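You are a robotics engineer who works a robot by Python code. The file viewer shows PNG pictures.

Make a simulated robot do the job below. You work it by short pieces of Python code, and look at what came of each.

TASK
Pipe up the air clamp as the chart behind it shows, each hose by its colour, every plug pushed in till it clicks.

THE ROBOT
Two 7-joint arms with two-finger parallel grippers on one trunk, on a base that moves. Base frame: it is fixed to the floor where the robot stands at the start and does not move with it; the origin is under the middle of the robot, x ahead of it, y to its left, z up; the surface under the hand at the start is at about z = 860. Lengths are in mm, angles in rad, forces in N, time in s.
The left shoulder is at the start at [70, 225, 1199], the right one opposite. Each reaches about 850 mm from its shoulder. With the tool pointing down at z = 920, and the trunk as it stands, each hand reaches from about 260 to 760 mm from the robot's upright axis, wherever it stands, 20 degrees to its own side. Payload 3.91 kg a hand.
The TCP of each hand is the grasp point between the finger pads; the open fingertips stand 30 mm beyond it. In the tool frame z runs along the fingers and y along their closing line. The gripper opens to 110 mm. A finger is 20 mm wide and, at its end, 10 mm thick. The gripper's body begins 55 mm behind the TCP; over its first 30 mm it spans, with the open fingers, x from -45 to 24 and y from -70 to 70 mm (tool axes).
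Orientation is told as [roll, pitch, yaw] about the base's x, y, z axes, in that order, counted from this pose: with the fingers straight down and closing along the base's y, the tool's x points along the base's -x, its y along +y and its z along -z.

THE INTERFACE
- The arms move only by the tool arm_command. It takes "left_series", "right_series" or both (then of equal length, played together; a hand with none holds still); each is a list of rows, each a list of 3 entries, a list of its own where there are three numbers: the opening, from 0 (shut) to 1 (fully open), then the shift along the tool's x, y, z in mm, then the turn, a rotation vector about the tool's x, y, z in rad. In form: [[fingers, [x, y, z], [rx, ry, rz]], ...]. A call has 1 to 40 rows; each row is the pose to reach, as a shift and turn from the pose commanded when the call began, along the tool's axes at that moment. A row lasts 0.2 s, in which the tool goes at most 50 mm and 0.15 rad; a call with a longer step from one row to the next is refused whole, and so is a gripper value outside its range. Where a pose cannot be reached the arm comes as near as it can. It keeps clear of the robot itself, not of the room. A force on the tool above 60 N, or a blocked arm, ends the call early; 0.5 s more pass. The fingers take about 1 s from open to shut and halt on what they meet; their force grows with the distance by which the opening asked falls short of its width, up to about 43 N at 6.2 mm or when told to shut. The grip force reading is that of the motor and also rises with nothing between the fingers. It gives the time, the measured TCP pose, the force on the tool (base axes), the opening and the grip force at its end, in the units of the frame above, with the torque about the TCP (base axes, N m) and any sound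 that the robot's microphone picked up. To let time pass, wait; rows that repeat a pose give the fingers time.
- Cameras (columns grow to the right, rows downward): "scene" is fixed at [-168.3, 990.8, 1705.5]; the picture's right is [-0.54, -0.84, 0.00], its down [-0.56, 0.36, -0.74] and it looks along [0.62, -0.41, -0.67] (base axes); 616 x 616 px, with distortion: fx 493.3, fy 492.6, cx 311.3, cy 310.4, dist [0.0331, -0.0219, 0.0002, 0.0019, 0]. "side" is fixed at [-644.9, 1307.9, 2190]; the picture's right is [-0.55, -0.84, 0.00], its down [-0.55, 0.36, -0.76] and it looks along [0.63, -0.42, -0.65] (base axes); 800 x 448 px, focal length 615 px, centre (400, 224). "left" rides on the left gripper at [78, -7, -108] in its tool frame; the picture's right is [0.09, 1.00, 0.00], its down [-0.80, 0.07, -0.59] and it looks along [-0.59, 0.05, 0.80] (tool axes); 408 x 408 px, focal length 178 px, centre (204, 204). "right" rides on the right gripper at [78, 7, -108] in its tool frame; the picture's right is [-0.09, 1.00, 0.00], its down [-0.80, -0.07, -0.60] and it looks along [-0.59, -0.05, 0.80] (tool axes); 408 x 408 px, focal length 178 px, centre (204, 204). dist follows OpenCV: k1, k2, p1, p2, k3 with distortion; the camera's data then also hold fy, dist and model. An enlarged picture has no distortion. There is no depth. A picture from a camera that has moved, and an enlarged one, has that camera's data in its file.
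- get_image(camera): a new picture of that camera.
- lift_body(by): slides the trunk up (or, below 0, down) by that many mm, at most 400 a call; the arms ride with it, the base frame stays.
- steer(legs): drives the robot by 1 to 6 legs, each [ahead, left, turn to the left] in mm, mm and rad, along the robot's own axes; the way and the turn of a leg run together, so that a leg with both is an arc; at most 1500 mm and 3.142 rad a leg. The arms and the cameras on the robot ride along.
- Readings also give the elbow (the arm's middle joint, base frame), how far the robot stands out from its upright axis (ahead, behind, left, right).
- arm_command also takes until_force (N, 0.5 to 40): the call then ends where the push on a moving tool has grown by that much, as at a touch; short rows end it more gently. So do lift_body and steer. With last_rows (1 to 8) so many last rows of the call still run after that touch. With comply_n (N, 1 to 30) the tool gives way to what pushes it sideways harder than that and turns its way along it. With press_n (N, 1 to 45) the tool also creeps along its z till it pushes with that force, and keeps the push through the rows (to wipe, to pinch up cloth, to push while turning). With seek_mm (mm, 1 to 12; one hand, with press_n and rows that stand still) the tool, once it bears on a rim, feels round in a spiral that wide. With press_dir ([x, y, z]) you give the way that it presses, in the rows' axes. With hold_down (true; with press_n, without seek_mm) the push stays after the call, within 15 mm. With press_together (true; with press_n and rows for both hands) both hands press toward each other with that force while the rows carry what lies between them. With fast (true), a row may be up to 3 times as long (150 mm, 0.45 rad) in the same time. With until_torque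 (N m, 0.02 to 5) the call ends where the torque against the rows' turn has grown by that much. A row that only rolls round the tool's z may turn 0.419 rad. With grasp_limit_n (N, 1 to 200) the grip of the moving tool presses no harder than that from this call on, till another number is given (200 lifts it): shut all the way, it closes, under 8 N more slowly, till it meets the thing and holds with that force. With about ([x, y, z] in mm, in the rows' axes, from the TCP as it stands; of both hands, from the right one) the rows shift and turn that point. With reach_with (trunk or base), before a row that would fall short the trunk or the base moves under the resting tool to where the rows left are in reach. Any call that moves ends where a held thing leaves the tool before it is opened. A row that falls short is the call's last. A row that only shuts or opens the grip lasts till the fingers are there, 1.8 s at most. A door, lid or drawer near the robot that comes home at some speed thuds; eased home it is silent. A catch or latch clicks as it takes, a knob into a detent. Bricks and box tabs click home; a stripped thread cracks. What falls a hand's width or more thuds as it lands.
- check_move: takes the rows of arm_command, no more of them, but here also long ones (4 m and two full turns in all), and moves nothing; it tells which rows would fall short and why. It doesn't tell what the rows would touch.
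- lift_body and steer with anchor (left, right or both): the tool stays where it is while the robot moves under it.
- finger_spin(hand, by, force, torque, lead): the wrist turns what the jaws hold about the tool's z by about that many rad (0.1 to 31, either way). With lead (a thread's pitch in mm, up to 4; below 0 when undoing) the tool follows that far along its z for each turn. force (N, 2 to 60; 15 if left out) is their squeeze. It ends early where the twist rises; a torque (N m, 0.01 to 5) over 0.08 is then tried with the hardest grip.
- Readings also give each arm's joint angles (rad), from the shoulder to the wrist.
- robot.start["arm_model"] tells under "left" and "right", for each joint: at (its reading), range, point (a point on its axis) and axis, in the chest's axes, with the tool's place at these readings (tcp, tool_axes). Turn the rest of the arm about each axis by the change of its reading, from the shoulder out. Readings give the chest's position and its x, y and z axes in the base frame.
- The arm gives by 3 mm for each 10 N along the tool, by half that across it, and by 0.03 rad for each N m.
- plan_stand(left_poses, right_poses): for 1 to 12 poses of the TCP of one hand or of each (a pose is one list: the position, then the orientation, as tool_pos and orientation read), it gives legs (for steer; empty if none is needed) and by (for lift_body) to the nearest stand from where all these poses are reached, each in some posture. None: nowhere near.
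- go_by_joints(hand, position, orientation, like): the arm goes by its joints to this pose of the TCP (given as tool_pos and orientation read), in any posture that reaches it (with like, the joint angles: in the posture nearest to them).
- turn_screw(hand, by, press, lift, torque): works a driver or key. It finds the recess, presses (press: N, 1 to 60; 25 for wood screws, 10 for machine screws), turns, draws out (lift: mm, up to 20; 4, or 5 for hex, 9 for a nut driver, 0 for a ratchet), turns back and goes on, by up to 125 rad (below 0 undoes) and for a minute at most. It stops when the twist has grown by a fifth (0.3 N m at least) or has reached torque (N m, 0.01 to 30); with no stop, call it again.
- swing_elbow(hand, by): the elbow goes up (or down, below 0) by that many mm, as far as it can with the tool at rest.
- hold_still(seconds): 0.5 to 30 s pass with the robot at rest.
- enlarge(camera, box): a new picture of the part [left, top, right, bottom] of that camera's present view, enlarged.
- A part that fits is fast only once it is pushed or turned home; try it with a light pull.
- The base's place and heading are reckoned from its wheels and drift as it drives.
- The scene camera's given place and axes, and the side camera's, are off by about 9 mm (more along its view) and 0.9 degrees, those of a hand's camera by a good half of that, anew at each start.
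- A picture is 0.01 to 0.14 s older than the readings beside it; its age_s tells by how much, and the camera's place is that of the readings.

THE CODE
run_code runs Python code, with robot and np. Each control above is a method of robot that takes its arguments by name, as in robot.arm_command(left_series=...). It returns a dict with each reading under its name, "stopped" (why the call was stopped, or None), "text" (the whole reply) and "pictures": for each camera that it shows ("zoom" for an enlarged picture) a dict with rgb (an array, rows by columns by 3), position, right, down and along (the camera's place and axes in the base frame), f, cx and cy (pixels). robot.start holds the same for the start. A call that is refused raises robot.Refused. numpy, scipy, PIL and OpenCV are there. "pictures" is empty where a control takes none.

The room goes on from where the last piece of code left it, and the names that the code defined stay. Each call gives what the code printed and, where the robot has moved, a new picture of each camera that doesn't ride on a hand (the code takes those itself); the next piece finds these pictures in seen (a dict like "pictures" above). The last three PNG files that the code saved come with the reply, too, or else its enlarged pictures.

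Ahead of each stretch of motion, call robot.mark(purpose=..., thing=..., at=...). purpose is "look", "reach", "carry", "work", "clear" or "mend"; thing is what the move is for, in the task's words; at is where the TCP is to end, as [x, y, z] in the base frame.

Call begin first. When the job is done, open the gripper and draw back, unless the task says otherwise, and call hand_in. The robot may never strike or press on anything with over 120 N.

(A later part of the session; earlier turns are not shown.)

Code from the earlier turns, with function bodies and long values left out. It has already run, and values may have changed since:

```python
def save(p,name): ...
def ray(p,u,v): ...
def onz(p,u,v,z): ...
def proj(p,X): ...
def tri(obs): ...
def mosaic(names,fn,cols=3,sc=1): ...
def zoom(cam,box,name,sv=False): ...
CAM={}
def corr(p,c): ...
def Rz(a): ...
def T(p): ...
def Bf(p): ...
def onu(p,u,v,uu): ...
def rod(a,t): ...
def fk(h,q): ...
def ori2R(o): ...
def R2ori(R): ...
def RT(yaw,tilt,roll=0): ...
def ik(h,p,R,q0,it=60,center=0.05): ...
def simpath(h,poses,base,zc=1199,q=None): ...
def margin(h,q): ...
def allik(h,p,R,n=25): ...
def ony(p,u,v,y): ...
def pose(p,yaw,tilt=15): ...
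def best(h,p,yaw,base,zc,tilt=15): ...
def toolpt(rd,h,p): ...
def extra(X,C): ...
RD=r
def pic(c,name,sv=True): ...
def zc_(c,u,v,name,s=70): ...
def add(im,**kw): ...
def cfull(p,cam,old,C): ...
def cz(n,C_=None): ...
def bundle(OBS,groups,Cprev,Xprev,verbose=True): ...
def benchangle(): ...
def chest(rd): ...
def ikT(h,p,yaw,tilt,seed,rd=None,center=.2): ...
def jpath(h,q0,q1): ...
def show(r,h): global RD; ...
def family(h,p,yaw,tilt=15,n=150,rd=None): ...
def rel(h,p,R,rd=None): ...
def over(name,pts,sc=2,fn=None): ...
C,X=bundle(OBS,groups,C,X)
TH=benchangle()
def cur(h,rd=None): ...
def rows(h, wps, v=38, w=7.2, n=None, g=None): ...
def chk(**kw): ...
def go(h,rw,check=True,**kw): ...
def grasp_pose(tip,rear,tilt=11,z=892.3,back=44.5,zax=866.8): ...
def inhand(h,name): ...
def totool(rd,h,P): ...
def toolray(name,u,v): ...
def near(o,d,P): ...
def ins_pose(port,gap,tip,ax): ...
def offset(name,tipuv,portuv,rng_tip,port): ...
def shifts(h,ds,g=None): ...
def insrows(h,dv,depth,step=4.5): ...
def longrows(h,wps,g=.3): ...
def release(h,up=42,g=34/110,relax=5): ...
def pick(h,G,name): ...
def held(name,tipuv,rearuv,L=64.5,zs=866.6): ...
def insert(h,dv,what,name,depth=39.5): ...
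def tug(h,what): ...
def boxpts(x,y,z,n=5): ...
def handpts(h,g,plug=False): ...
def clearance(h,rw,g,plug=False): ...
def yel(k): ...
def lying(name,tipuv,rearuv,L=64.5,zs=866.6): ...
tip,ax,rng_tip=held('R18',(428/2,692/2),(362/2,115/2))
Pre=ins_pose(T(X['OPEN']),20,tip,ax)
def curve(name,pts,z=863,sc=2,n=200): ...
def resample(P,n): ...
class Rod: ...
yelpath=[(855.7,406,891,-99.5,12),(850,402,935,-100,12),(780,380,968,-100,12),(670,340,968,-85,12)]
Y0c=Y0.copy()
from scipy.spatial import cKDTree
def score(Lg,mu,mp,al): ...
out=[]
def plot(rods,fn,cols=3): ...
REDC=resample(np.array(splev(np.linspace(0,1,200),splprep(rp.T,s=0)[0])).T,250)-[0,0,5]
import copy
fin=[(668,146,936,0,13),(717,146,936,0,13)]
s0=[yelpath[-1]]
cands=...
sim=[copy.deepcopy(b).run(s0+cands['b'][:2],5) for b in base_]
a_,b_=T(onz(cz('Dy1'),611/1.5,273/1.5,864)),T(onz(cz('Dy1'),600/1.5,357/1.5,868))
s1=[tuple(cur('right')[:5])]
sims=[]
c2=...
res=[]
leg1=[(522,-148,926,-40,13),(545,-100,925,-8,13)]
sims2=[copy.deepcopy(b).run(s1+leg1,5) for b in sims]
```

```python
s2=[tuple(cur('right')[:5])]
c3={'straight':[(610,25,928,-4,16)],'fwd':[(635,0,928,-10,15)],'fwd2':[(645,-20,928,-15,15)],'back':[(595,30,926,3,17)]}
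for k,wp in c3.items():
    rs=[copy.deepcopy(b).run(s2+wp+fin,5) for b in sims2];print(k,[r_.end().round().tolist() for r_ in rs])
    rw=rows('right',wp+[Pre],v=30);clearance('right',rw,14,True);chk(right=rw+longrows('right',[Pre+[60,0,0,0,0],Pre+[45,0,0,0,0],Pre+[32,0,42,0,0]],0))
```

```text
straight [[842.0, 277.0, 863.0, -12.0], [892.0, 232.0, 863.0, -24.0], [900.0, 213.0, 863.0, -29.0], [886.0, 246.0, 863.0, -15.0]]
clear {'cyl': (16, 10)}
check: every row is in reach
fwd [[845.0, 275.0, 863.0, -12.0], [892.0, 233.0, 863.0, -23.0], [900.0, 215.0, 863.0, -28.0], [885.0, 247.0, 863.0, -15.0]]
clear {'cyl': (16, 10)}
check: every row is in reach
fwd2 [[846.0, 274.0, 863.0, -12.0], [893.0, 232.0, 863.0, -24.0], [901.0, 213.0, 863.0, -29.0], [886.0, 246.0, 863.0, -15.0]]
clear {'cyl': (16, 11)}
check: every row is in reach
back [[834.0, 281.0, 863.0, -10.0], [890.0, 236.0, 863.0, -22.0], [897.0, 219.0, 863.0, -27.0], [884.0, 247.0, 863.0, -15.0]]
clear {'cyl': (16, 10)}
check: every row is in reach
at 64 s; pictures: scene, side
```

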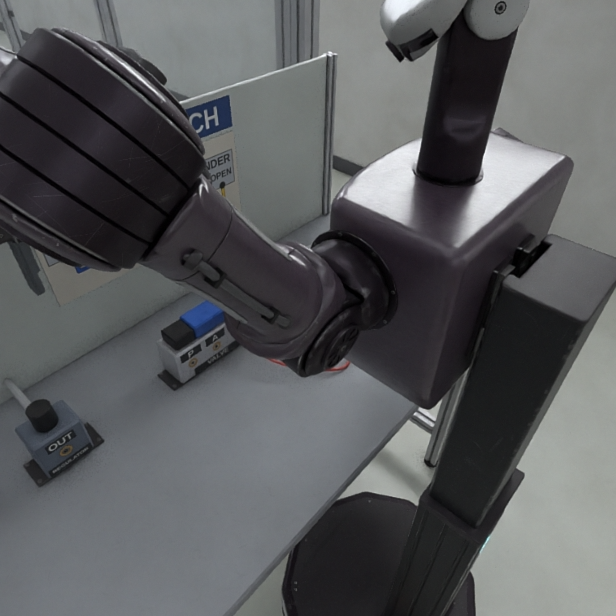

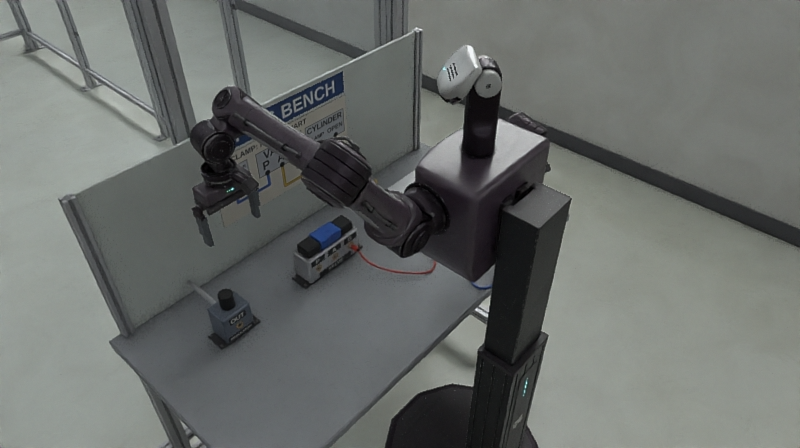

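```python
go('right',rows('right',[(620,20,928,-6,16),Pre],v=30))
zc_('right',204,205,'R22');pic('right','right22');over('R22',[X['OPEN']],2,'a.png')
zc_('left',60,140,'L5',120);zoom('side',[320,135,454,210],'Dy3');CAM['Dy3']='side';mosaic(['L5','Dy3'],'b.png')
```

```text
check: every row is in reach
stopped: None | t 68.5 | pos [667.56 146.2  936.1 ] rpy [ -0.06 -12.66   0.15] F [-0.45 -0.5  -0.1 ] Tq [ 0.01 -0.01  0.  ] grip 13.9 43.4 
  q [-0.161, -0.072, 0.29, 2.012, 0.658, -1.641, -0.949] elbow [ 315.  288. 1050.] chest [ 276.11  497.63 1349.6 ]
  > right joints allow a turn about the tool's z of: [0.524, -1.222]
at 69 s; pictures: scene, side, right22.png, a.png, b.png
```

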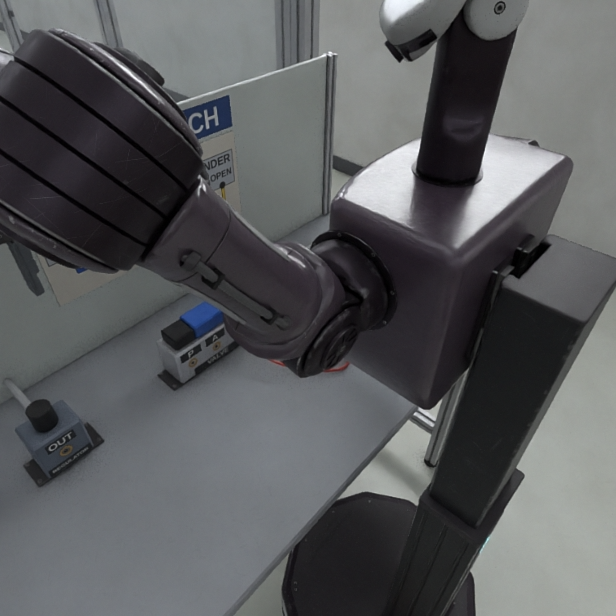

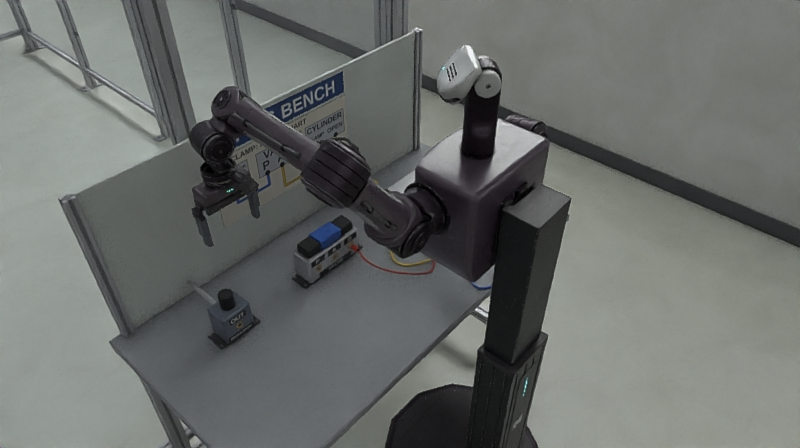

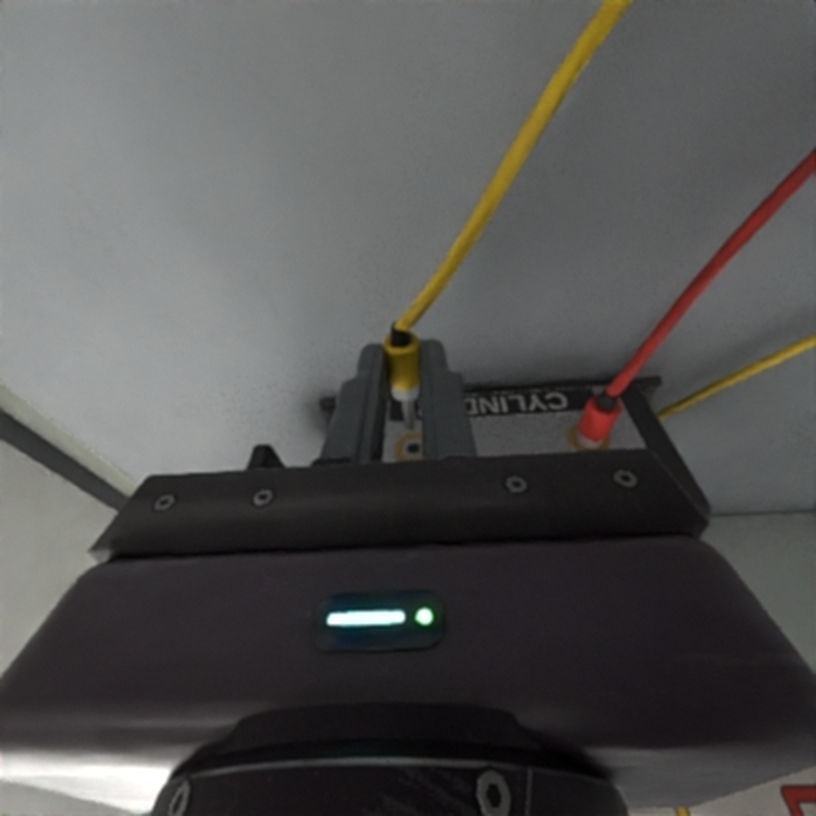

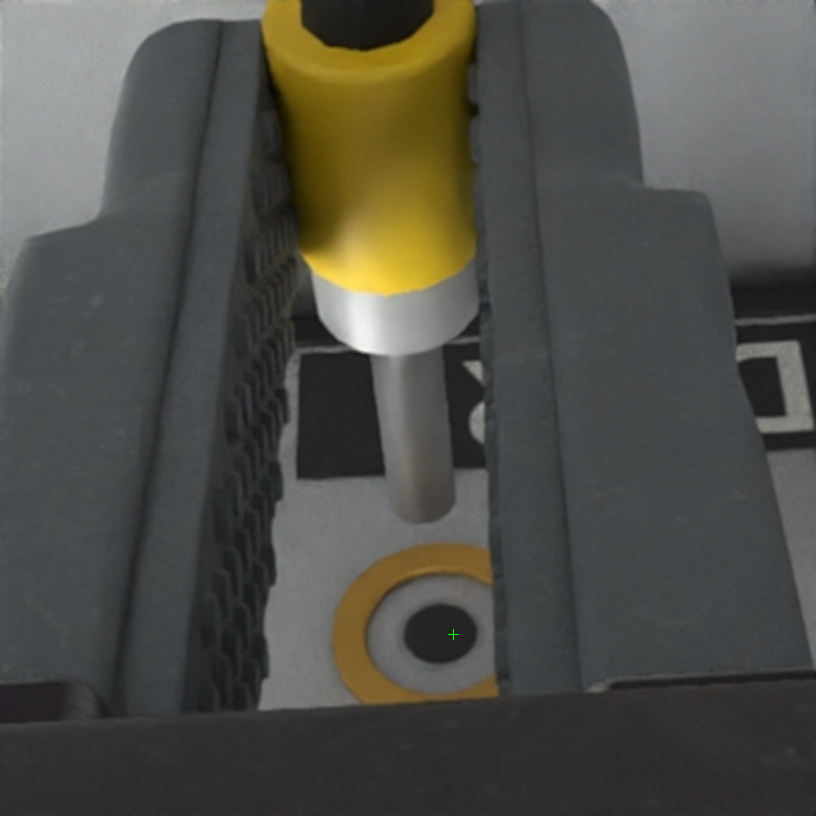

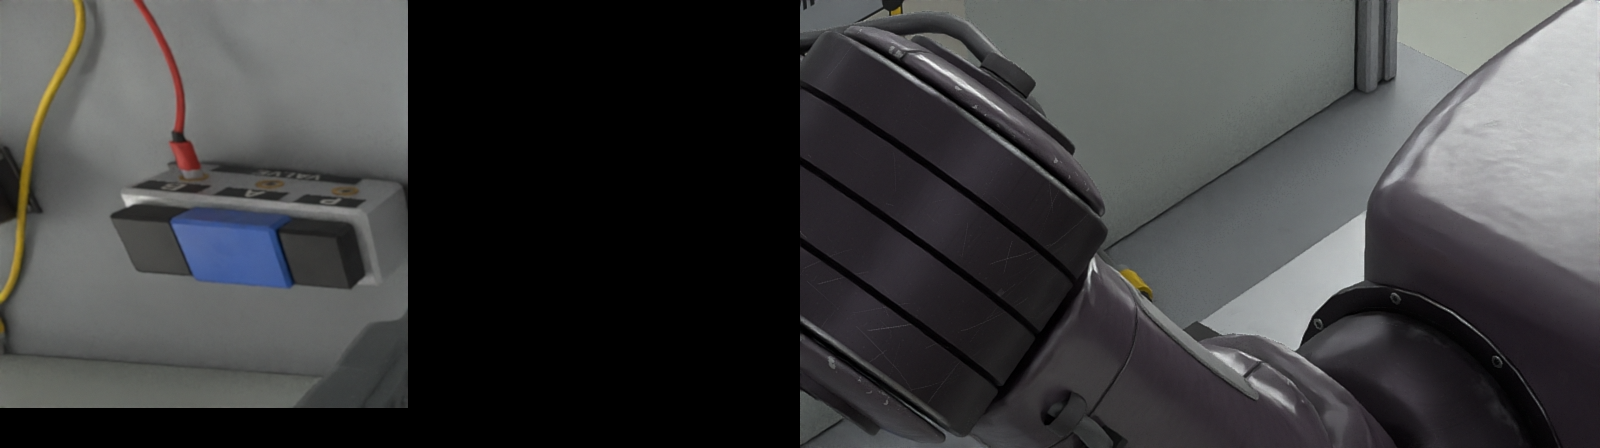

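```python
dv=offset('R22',(422/2,493/2),(440/2,633/2),rng_tip,'OPEN');print(dv)
dv[2]-=.4;dv[1]-=.3
ok=insert('right',dv,'yellow hose plug into OPEN','R23')
zc_('right',204,195,'R23');over('R23',[],1.5,'a.png')
zc_('left',35,150,'L6',70);zoom('side',[320,135,454,210],'Dy4');CAM['Dy4']='side';mosaic(['L6','Dy4'],'b.png')
```

```text
tip [718.02 144.49 907.43] port [739.15 144.67 908.56] on plane [739.3  144.66 908.46]
[21.13  0.18  1.14]
check: every row is in reach
stopped: None | t 70.8 | pos [697.22 145.85 937.3 ] rpy [ -0.06 -12.66   0.15] F [-2.23  1.34  1.6 ] Tq [0.   0.   0.02] grip 13.9 43.0 
  q [-0.075, -0.033, 0.265, 1.927, 0.648, -1.646, -0.908] elbow [ 343.  277. 1050.] chest [ 276.08  497.53 1349.6 ]
  > right joints allow a turn about the tool's z of: [0.349, -2.269]
stopped: None | t 73.1 | pos [715.9  144.77 938.7 ] rpy [  0.23 -11.4    0.03] F [-24.94   2.06   4.1 ] Tq [0.05 0.41 0.03] grip 13.9 42.5 
  q [0.003, 0.005, 0.243, 1.833, 0.639, -1.667, -0.869] elbow [ 363.  268. 1051.] chest [ 270.01  498.06 1349.7 ]
  > right joints allow a turn about the tool's z of: [0.524, -3.491]
  > heard: snap
depth 27.213813292805753
stopped: None | t 74.3 | pos [715.55 145.39 936.7 ] rpy [ -0.17 -13.24   0.43] F [13.07  0.77 -1.9 ] Tq [ 0.02 -0.23  0.02] grip 13.9 43.0 
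  q [-0.037, -0.037, 0.269, 1.89, 0.632, -1.628, -0.901] elbow [ 353.  280. 1051.] chest [ 279.59  497.09 1349.7 ]
  > right joints allow a turn about the tool's z of: [0.349, -2.967]
moved in pull [-0.35  0.61 -2.  ]
at 74 s; pictures: scene, side, a.png, b.png
```

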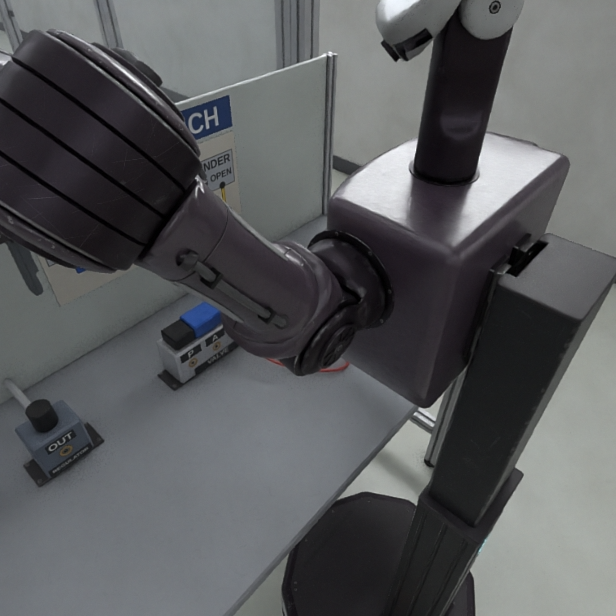

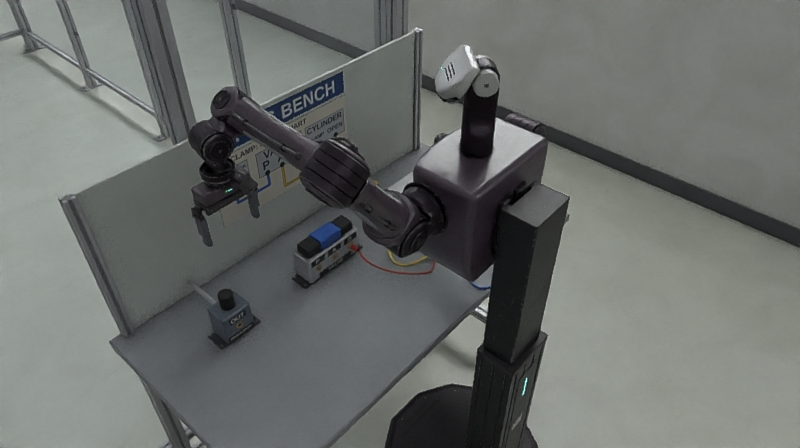

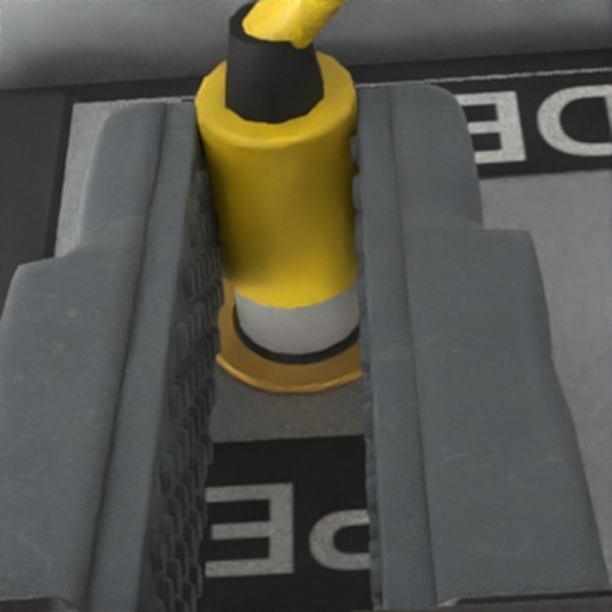

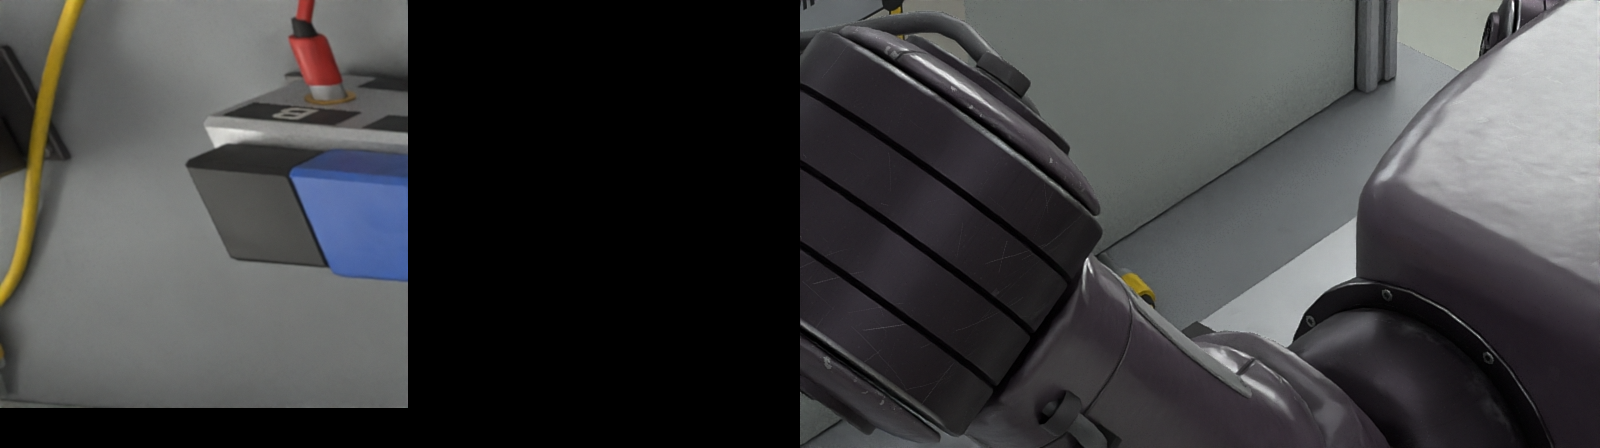

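```python
B0=curve('left0',[(187,206),(210,212),(240,214),(275,206),(310,194),(345,185),(380,185),(408,194),(423,215),(420,240),(400,259),(370,267),(335,268),(295,263),(255,254),(225,247),(204,242)])
print('y1',T(onz(cz('Dy4'),1104-800,257,864)),T(onz(cz('Dy4'),1151-800,302,868)))
PRM=[out[0][0],out[1][0],out[3][0],(125,.3,110,1)]
def mk(c,d0,d1,prm):
    Lg,mu,mp,al=prm;b=Rod(c,d0,d1,Lg=Lg,al=al,mu=mu,mp=mp);b.caps=REDC;b.tree=cKDTree(REDC);return b
b2s=[(392,90,890,-90,11),(392,95,925,-90,11)];b1s=[(432,90,890,-90,11),(432,95,925,-90,11)]
finP=[(668,640,934,0,15),(717,640,934,0,15)];finO=[(668,926,934,0,15),(717,926,934,0,15)]
tests={'b2 P':(B0,b2s+[(400,450,930,-90,11),(450,680,930,-70,12),(580,680,932,-20,14)]+finP),
'b2 P over':(B0,b2s+[(400,500,930,-90,11),(430,820,930,-70,12),(540,760,932,-10,14)]+finP),
'b2 P high':(B0,b2s+[(450,200,1100,-90,11),(550,600,1100,-60,12),(600,700,1000,-20,14)]+finP),
'b1 OUT':(B0[::-1],b1s+[(440,450,930,-90,11),(470,720,930,-70,12),(580,880,932,-25,14)]+finO),
'b2 half':(B0,b2s+[(400,450,930,-90,11),(420,680,930,-90,12)])}
res=[]
for k,(c_,wp) in tests.items():
    rs=[mk(c_,-90,-90,p).run(wp,6) for p in PRM];res.append((k,[REDC]+[r_.x for r_ in rs]));print(k,[r_.end().round().tolist() for r_ in rs])
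res.append(('start',[REDC,np.c_[B0,B0[:,0]*0]]))
plot(res,'a.png')
```

```text
left0 len 576.4238215496198 [[396.0, 101.0], [406.0, 123.0], [414.0, 155.0], [413.0, 198.0], [409.0, 240.0], [408.0, 280.0], [414.0, 318.0], [428.0, 346.0], [451.0, 360.0], [476.0, 352.0], [493.0, 325.0], [496.0, 287.0], [490.0, 244.0], [476.0, 198.0], [457.0, 154.0], [444.0, 122.0], [434.0, 100.0]]
y1 [971.21 181.81 864.  ] [916.31 199.04 868.  ]
b2 P [[646.0, 607.0, 863.0, -60.0], [544.0, 609.0, 863.0, -107.0], [529.0, 616.0, 863.0, -110.0], [508.0, 622.0, 863.0, -111.0]]
b2 P over [[689.0, 760.0, 863.0, 6.0], [680.0, 658.0, 863.0, -39.0], [635.0, 613.0, 863.0, -58.0], [570.0, 582.0, 863.0, -80.0]]
b2 P high [[318.0, 497.0, 863.0, 175.0], [328.0, 397.0, 863.0, -141.0], [349.0, 459.0, 863.0, -153.0], [365.0, 527.0, 863.0, -172.0]]
b1 OUT [[398.0, 660.0, 863.0, -93.0], [405.0, 629.0, 863.0, -92.0], [409.0, 633.0, 863.0, -92.0], [439.0, 654.0, 863.0, -86.0]]
b2 half [[486.0, 509.0, 863.0, -114.0], [459.0, 449.0, 863.0, -119.0], [462.0, 452.0, 863.0, -115.0], [450.0, 487.0, 863.0, -118.0]]
at 74 s; pictures: a.png
```

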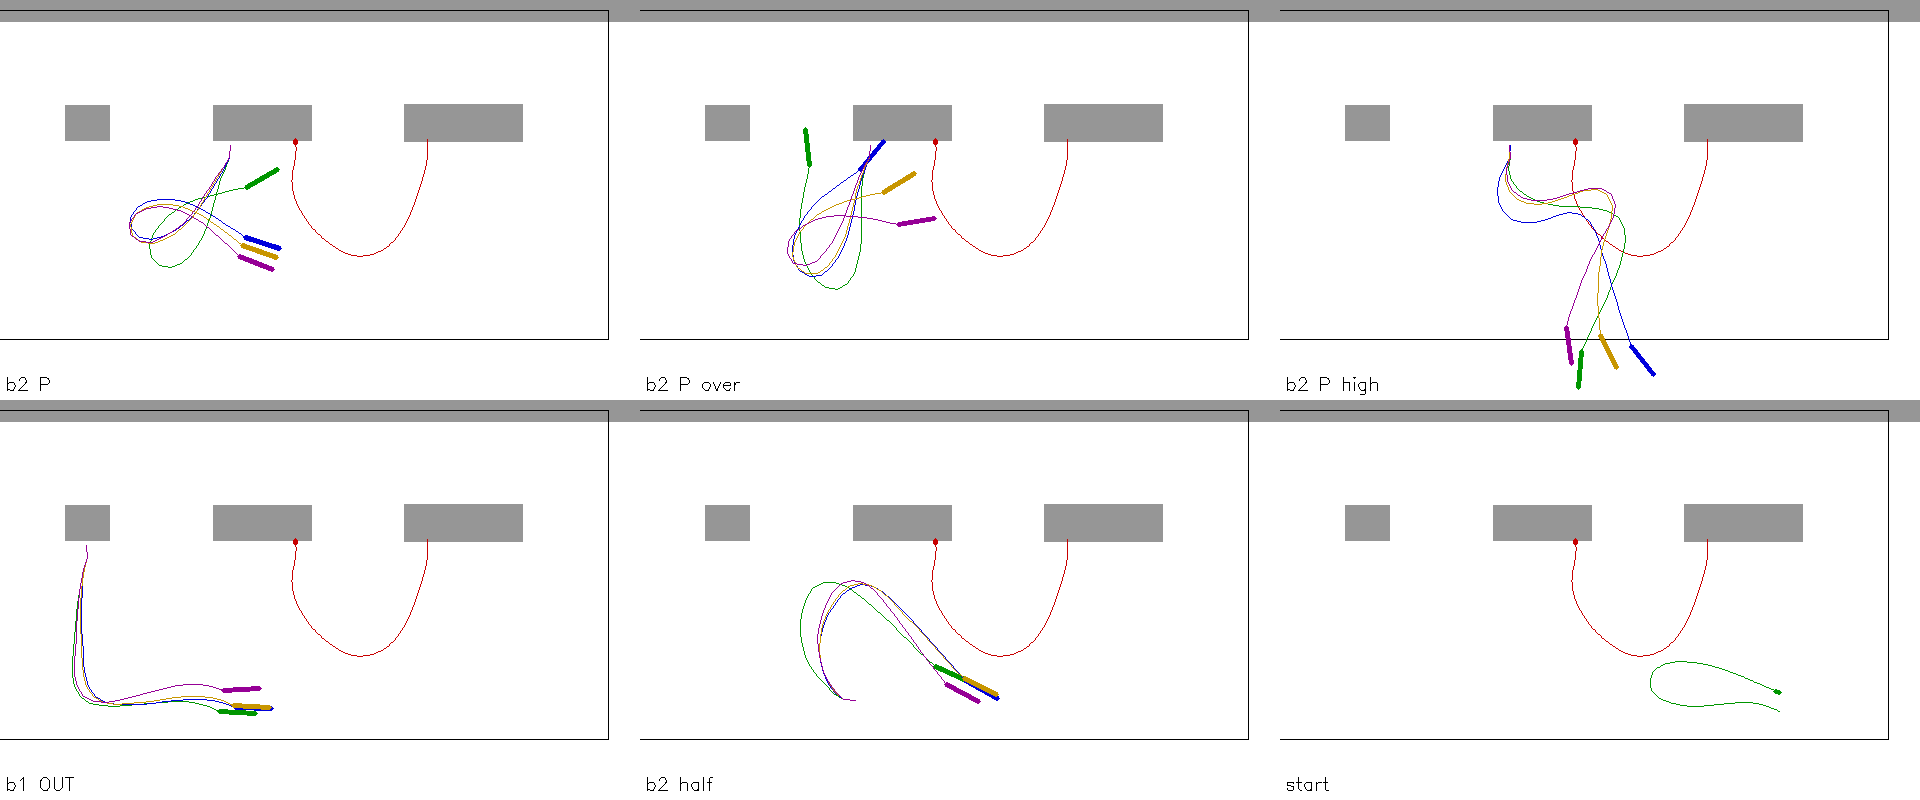

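```python
def ikB(h,p,yaw,tilt,stn,zc,seed,it=40):
    Rb=Rz(np.radians(stn[2]))
    return ik(h,Rb.T@(np.array(p,float)-[stn[0],stn[1],zc]),Rb.T@RT(yaw,tilt),seed,it=it,center=.15)
def bestB(p,yaw,tilt,stn,zc):
    b=(-1,None)
    for s_ in [[.3,0,0,1.4,0,-1.5,0],[.3,-.1,-.8,1.4,.3,-1.5,1],[-.2,.2,1.5,1.9,0,-1.5,0],[-.5,.2,-.7,2.1,0,-1.7,2.2],[-.7,.2,0,2.3,0,-1.5,1.5]]:
        q,ep,er,pts=ikB('right',p,yaw,tilt,stn,zc,s_)
        if ep<1 and er<.01 and q[5]<-.9 and margin('right',q)>b[0]: b=(margin('right',q),q)
    return b
tk=[('b1',(432,90,892),-90,11),('mid',(445,430,925),-90,11),('OUT',(727,926,934),0,14),('b2',(410,625,892),-92,11),('b2up',(415,625,930),-92,6),('P',(727,640,934),0,14),('y1',(927,197,892),-17,15),('y1up',(900,200,1000),-17,25),('A',(727,576,934),0,14)]
print([t[0] for t in tk])
for stn in [(200,600,28),(200,640,25),(230,640,20),(170,620,35),(200,680,25),(240,700,15),(160,660,35)]:
  for zc in [1350,1390]:
    bb=[bestB(p,y,t,stn,zc) for n,p,y,t in tk]
    print(stn,zc,np.array([b[0] for b in bb]),'elbow OUT,y1',[None if bb[i][1] is None else round(bb[i][1][3],2) for i in (2,6)])
```

```text
['b1', 'mid', 'OUT', 'b2', 'b2up', 'P', 'y1', 'y1up', 'A']
(200, 600, 28) 1350 [0.27 0.06 0.16 0.16 0.16 0.39 0.77 0.59 0.4 ] elbow OUT,y1 [np.float64(0.68), np.float64(0.81)]
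(200, 600, 28) 1390 [0.27 0.19 0.12 0.27 0.27 0.5  0.58 0.71 0.52] elbow OUT,y1 [np.float64(0.49), np.float64(0.61)]
(200, 640, 25) 1350 [0.36 0.06 0.21 0.21 0.19 0.4  0.57 0.63 0.42] elbow OUT,y1 [np.float64(0.86), np.float64(0.61)]
(200, 640, 25) 1390 [0.35 0.19 0.2  0.29 0.3  0.51 0.2  0.75 0.52] elbow OUT,y1 [np.float64(0.71), np.float64(0.23)]
(230, 640, 20) 1350 [0.34 0.05 0.12 0.19 0.2  0.39 0.75 0.6  0.41] elbow OUT,y1 [np.float64(0.81), np.float64(0.78)]
(230, 640, 20) 1390 [0.34 0.18 0.11 0.29 0.3  0.5  0.54 0.72 0.53] elbow OUT,y1 [np.float64(0.67), np.float64(0.58)]
(170, 620, 35) 1350 [0.41 0.06 0.34 0.22 0.18 0.4  0.5  0.63 0.42] elbow OUT,y1 [np.float64(0.92), np.float64(0.54)]
(170, 620, 35) 1390 [ 0.33  0.18  0.34  0.33  0.3   0.51 -1.    0.75  0.49] elbow OUT,y1 [np.float64(0.78), None]
(200, 680, 25) 1350 [0.48 0.06 0.29 0.26 0.13 0.41 0.26 0.66 0.43] elbow OUT,y1 [np.float64(1.08), np.float64(0.3)]
(200, 680, 25) 1390 [ 0.47  0.15  0.31  0.36  0.26  0.52 -1.    0.78  0.47] elbow OUT,y1 [np.float64(0.96), None]
(240, 700, 15) 1350 [0.47 0.05 0.19 0.26 0.13 0.41 0.43 0.65 0.43] elbow OUT,y1 [np.float64(1.04), np.float64(0.47)]
(240, 700, 15) 1390 [ 0.48  0.16  0.2   0.36  0.26  0.52 -1.    0.77  0.51] elbow OUT,y1 [np.float64(0.94), None]
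(160, 660, 35) 1350 [ 0.51  0.09  0.41  0.26  0.13  0.41 -1.    0.69  0.43] elbow OUT,y1 [np.float64(1.09), None]
(160, 660, 35) 1390 [ 0.45  0.04  0.42  0.39  0.25  0.52 -1.    0.81  0.44] elbow OUT,y1 [np.float64(0.97), None]
at 74 s; pictures: none, as the robot has not moved
```

```python
def stance(rd=None):
    x,y,h=(rd or RD)['robot x, y, heading'];p=T([x,y,0]);return np.array([p[0],p[1],np.degrees(h-TH)])
print(stance())
def virt(q,stn,dz):
    s_=stance();da=s_[2]-stn[2]
    p=Rz(np.radians(da))@(np.array(q[:3],float)-[stn[0],stn[1],dz])+[s_[0],s_[1],0];return (*p,q[3]+da,q[4])
seq=[(432,90,955,-90,11),(432,90,892,-90,11),(432,95,925,-90,11),(440,280,928,-90,11),(445,450,928,-90,11),(470,720,930,-70,12),(580,880,932,-25,14),(668,926,934,0,14),(727,926,934,0,14),(700,926,976,0,14),(550,750,960,-45,11),(415,625,940,-92,11),(415,625,892,-92,11),(420,625,925,-90,11),(668,640,934,0,14),(727,640,934,0,14),(700,640,976,0,14)]
seq2=[(700,640,976,0,14),(700,400,990,-5,20),(850,230,1005,-15,25),(920,197,950,-17,15),(927,197,892,-17,15),(900,230,1000,-12,22),(700,400,1000,0,22),(668,576,934,0,15),(727,576,934,0,15)]
for stn in [(212,630,27),(190,620,32),(225,640,22)]:
    pre=[(700,146,960,0,14),(560,110,930,-45,12),(432,90,915,-90,11)]
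    print(stn);chk(right=longrows('right',pre+[virt(q,stn,40) for q in seq]));chk(right=longrows('right',[virt(q,stn,40) for q in seq2]))
```

```text
[272.84 497.8    0.26]
(212, 630, 27)
check: right hand would fall short: row 4, 5, 6, 7, 8 (row 4: the arm would meet the robot's body; short by 271.0 mm and 0.454 rad; another posture of the arm reaches the last pose; with reach_with the robot looks for a place from which the rows are in reach)
check: right hand would fall short: row 2 (row 2: the arm would meet the robot's body; short by 8.0 mm and 0.0 rad; another posture of the arm reaches the last pose; with reach_with the robot looks for a place from which the rows are in reach)
(190, 620, 32)
check: right hand would fall short: row 4, 5, 6, 7, 8 (row 4: the arm would meet the robot's body; short by 290.0 mm and 0.541 rad; another posture of the arm reaches the last pose; with reach_with the robot looks for a place from which the rows are in reach)
check: right hand would fall short: row 2 (row 2: the arm would meet the robot's body; short by 8.0 mm and 0.0 rad; another posture of the arm reaches the last pose; with reach_with the robot looks for a place from which the rows are in reach)
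(225, 640, 22)
check: right hand would fall short: row 4, 5, 6, 7, 8, 11, 12, 13, 14 (row 4: the arm would meet the robot's body; short by 250.0 mm and 0.367 rad; another posture of the arm reaches the last pose; with reach_with the robot looks for a place from which the rows are in reach)
check: right hand would fall short: row 7 (row 7: the arm would meet the robot's body; short by 29.0 mm and 0.017 rad; another posture of the arm reaches the last pose; with reach_with the robot looks for a place from which the rows are in reach)
at 74 s; pictures: scene, side
```

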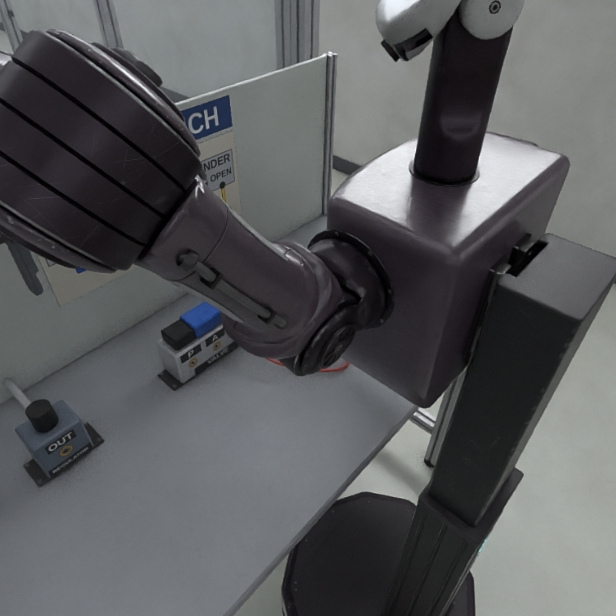

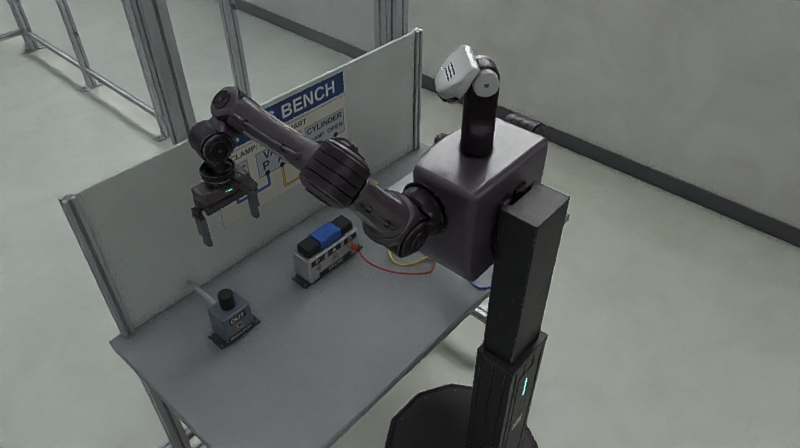

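```python
for dz in [40,70]:
  for stn in [(212,630,27),(200,630,28)]:
    here=tuple(stance())
    pre=[(700,146,978,0,14),(560,110,965,-45,12),(432,94,945,-90,11),(432,90,892,-90,11),(432,95,925,-90,11),(444,270,928,-90,11)]
    s_=stance();pm=Rz(np.radians(stn[2]-s_[2]))@np.array([444-s_[0],270-s_[1],0])+[stn[0],stn[1],0]
    sq=[(490,720,930,-55,12)]+seq[6:]
    print(dz,stn,pm);chk(right=longrows('right',[virt(q,here,dz) for q in pre]+[virt(q,stn,dz) for q in sq]))
    sq2=[(700,640,976,0,14),(700,420,980,-8,22),(780,360,985,-12,22),(880,230,990,-15,22),(920,197,950,-17,15),(927,197,892,-17,15),(900,230,980,-12,20),(790,360,990,-12,22),(660,420,985,-10,22),(668,576,934,0,15),(727,576,934,0,15)]
    chk(right=longrows('right',[virt(q,stn,dz) for q in sq2]))
wp=b1s+[(444,270,928,-90,11),(468,505,928,-63,11),(500,720,930,-50,12),(585,880,932,-22,14)]+finO
rs=[mk(B0[::-1],-90,-90,p) for p in PRM];res=[]
for i in range(1,len(wp)-1):
    for r_ in rs: r_.run(wp[i-(i==1):i+2],6)
    res.append((str(wp[i+1]),[REDC]+[r_.x.copy() for r_ in rs]))
print([r_.end().round().tolist() for r_ in rs]);plot(res,'a.png')
```

```text
40 (212, 630, 27) [467.35 503.57   0.  ]
check: right hand would fall short: row 3, 4, 5, 6, 7 (row 3: the arm would meet the robot's body; short by 20.0 mm and 0.122 rad; another posture of the arm reaches the last pose; with reach_with the robot looks for a place from which the rows are in reach)
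check: right hand would fall short: row 2, 3, 9 (row 2: the arm would meet the robot's body; short by 15.0 mm and 0.017 rad; another posture of the arm reaches the last pose; with reach_with the robot looks for a place from which the rows are in reach)
40 (200, 630, 28) [457.52 508.04   0.  ]
check: right hand would fall short: row 3, 4, 5, 6 (row 3: the arm would meet the robot's body; short by 20.0 mm and 0.122 rad; another posture of the arm reaches the last pose; with reach_with the robot looks for a place from which the rows are in reach)
check: right hand would fall short: row 9 (row 9: the arm would meet the robot's body; short by 42.0 mm and 0.017 rad; another posture of the arm reaches the last pose; with reach_with the robot looks for a place from which the rows are in reach)
70 (212, 630, 27) [467.35 503.57   0.  ]
check: right hand would fall short: row 3, 4, 5, 6, 7, 8 (row 3: the arm would meet the robot's body; short by 131.0 mm and 0.803 rad; another posture of the arm reaches the last pose; with reach_with the robot looks for a place from which the rows are in reach)
check: every row is in reach
70 (200, 630, 28) [457.52 508.04   0.  ]
check: right hand would fall short: row 3, 4, 5, 6, 7, 8 (row 3: the arm would meet the robot's body; short by 131.0 mm and 0.803 rad; another posture of the arm reaches the last pose; with reach_with the robot looks for a place from which the rows are in reach)
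check: right hand would fall short: row 6 (row 6: joint 4 at its end (1 is at the shoulder); short by 3.0 mm and 0.0 rad; another posture of the arm reaches the last pose; with reach_with the robot looks for a place from which the rows are in reach)
[[421.0, 645.0, 863.0, -89.0], [426.0, 615.0, 863.0, -88.0], [427.0, 620.0, 863.0, -89.0], [454.0, 640.0, 863.0, -84.0]]
at 74 s; pictures: scene, side, a.png
```

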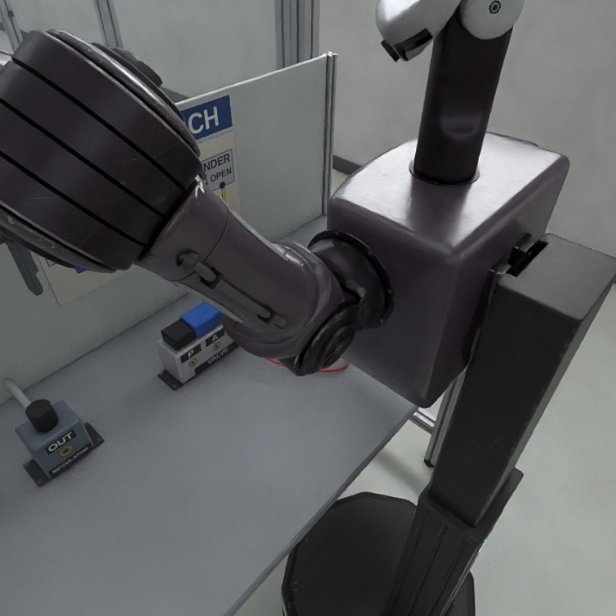

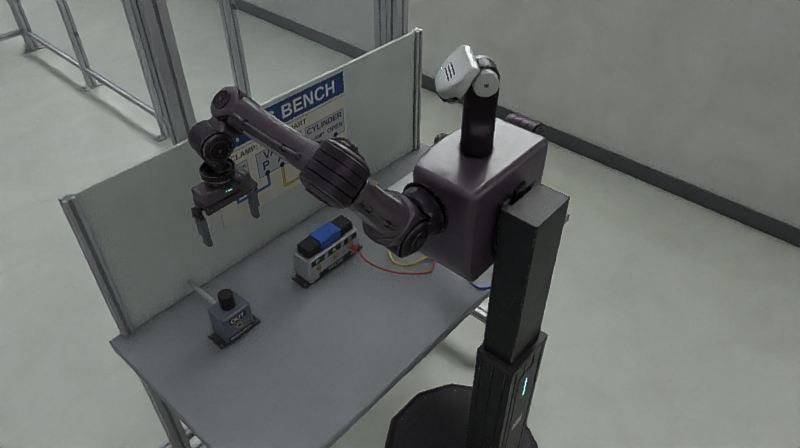

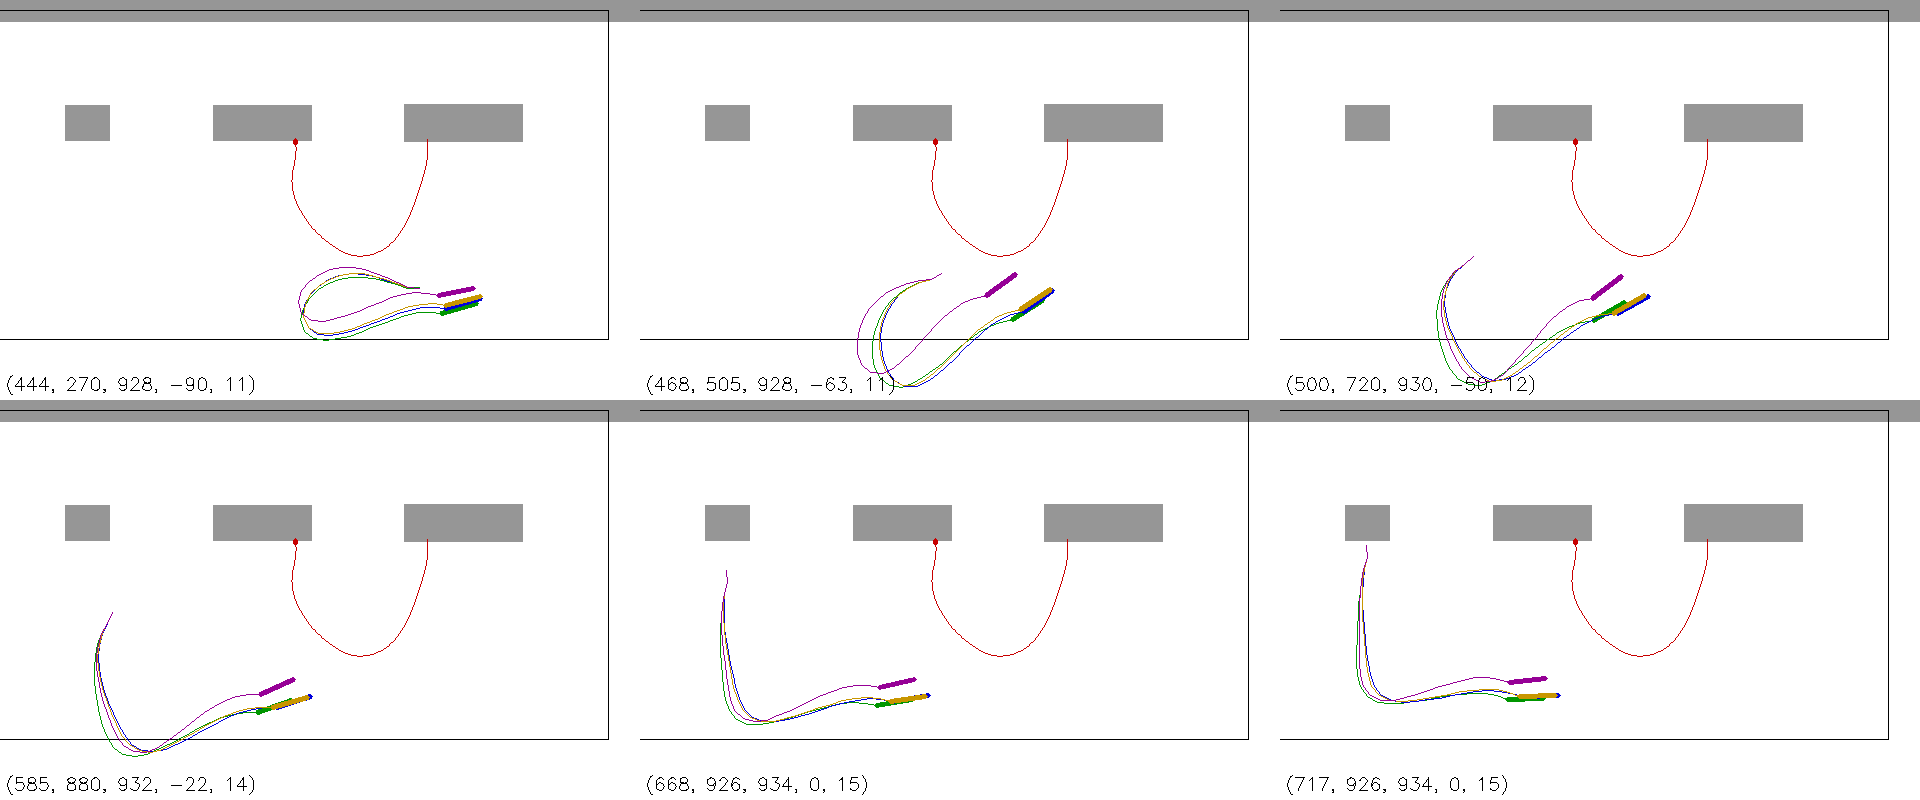

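```python
c=cur('right')
robot.mark(purpose='clear',thing='yellow hose plug in OPEN',at=Bf(c[:3]+[-6,0,66]).tolist())
go('right',shifts('right',[(6,0,0)]*2+[(5,0,1),(0,0,6)],g=31/110))
r=robot.lift_body(by=60);show(r,'right');pic('right','right24')
Gb=grasp_pose(T(X['b1t'])+[0,3,0],T(X['b1r']));print(Gb)
tail=[Gb,Gb+[3,5,33,0,0],(450,270,928,-108,11)]
for wp in ([(560,120,970,-45,12)],[(570,200,970,-60,12)],[(600,180,975,-85,12)]):
    chk(right=rows('right',wp+[Gb+[0,4,55,0,0]],v=34)+longrows('right',tail))
family('right',Gb[:3]+[0,4,55],Gb[3],11)
```

```text
check: every row is in reach
stopped: None | t 75.6 | pos [708.28 143.44 943.9 ] rpy [ -0.17 -12.49   0.38] F [ 0.33 -0.3   0.1 ] Tq [-0.    0.02 -0.04] grip 30.9 0.0 
  q [-0.042, -0.007, 0.251, 1.902, 0.634, -1.665, -0.876] elbow [ 348.  270. 1050.] chest [ 274.57  498.05 1350.9 ]
  > right joints allow a turn about the tool's z of: [0.349, -2.793]
stopped: None | t 76.9 | pos [ 710.75  145.25 1002.6 ] rpy [ -0.17 -12.38   0.38] F [-0.11  0.34 -0.3 ] Tq [-0.03  0.02 -0.04] grip 30.9 0.1 
  q [-0.042, -0.014, 0.26, 1.902, 0.609, -1.662, -0.864] elbow [ 349.  271. 1111.] chest [ 276.83  498.36 1411.2 ]
[433.12  90.9  892.3  -91.71  11.  ]
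check: right hand would fall short: row 9, 10, 11, 12, 13, 14, 15, 16, 17, 18 (row 9: the arm would meet the robot's body; short by 10.0 mm and 0.052 rad; another posture of the arm reaches the last pose; with reach_with the robot looks for a place from which the rows are in reach)
check: right hand would fall short: row 14 (row 14: the arm would meet the robot's body; short by 22.0 mm and 0.052 rad; another posture of the arm reaches the last pose; with reach_with the robot looks for a place from which the rows are in reach)
check: right hand would fall short: row 18, 19, 20, 21, 22 (row 18: the arm would meet the robot's body; short by 25.0 mm and 0.0 rad; another posture of the arm reaches the last pose; with reach_with the robot looks for a place from which the rows are in reach)
[-0.68 -0.21  0.83  2.2  -1.07 -1.32  1.91] m 0.19 dev 34 sink 1 [ 168.  320. 1172.]
[-0.68 -0.3   0.82  2.23 -0.81 -1.34  1.61] m 0.10 dev 29 sink 1 [ 173.  347. 1176.]
[-0.74 -0.03  0.77  2.18 -1.27 -1.25  2.28] m 0.19 dev 42 sink 1 [ 152.  265. 1180.]
[-0.69 -0.4   0.72  2.25 -0.23 -1.35  1.06] m 0.00 dev 24 sink 3 [ 177.  376. 1185.]
[-0.91  0.3   0.61  2.19 -1.25 -1.09  2.64] m 0.21 dev 58 sink 1 [ 132.  170. 1224.]
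[-1.12  0.74  0.48  2.21 -1.06 -0.9   2.96] m 0.03 dev 91 sink 0 [ 160.   60. 1301.]
[ 1.22 -0.4   2.25  2.23  0.81 -0.75 -1.53] m 0.00 dev 287 sink 0 [ 604.  375. 1302.]
[ 1.56  0.03  2.57  2.25  0.48 -0.63 -1.85] m 0.00 dev 409 sink 0 [ 644.  254. 1391.]
[ 1.44  1.82 -2.45  2.23 -0.71 -0.71 -2.94] m 0.06 dev 320 sink 0 [ 282.  -23. 1404.]
[ 0.98  1.73 -2.05  2.24 -0.63 -0.68 -2.86] m 0.14 dev 275 sink 0 [ 315.  -28. 1420.]
[ 0.51  1.71 -1.63  2.24 -0.59 -0.66 -2.82] m 0.18 dev 214 sink 3 [ 334.  -29. 1429.]
[ 0.1   1.71 -1.24  2.24 -0.55 -0.65 -2.79] m 0.21 dev 153 sink 6 [ 350.  -29. 1435.]
[ 2.9   1.4   2.21  2.24 -0.52 -0.64 -2.75] m 0.07 dev 750 sink 0 [ 365.  -27. 1441.]
[-0.56  1.79 -0.66  2.25 -0.47 -0.62 -2.71] m 0.27 dev 90 sink 5 [ 388.  -24. 1449.]
[ 2.48  1.32  2.57  2.25 -0.44 -0.62 -2.68] m 0.00 dev 693 sink 0 [ 398.  -22. 1452.]
[-0.85  1.92 -0.44  2.25 -0.37 -0.6  -2.62] m 0.26 dev 104 sink 4 [ 428.  -14. 1459.]
[-1.11  2.2  -0.34  2.25 -0.17 -0.57 -2.44] m 0.04 dev 138 sink 2 [ 507.   25. 1470.]
at 77 s; pictures: scene, side, right24.png
```

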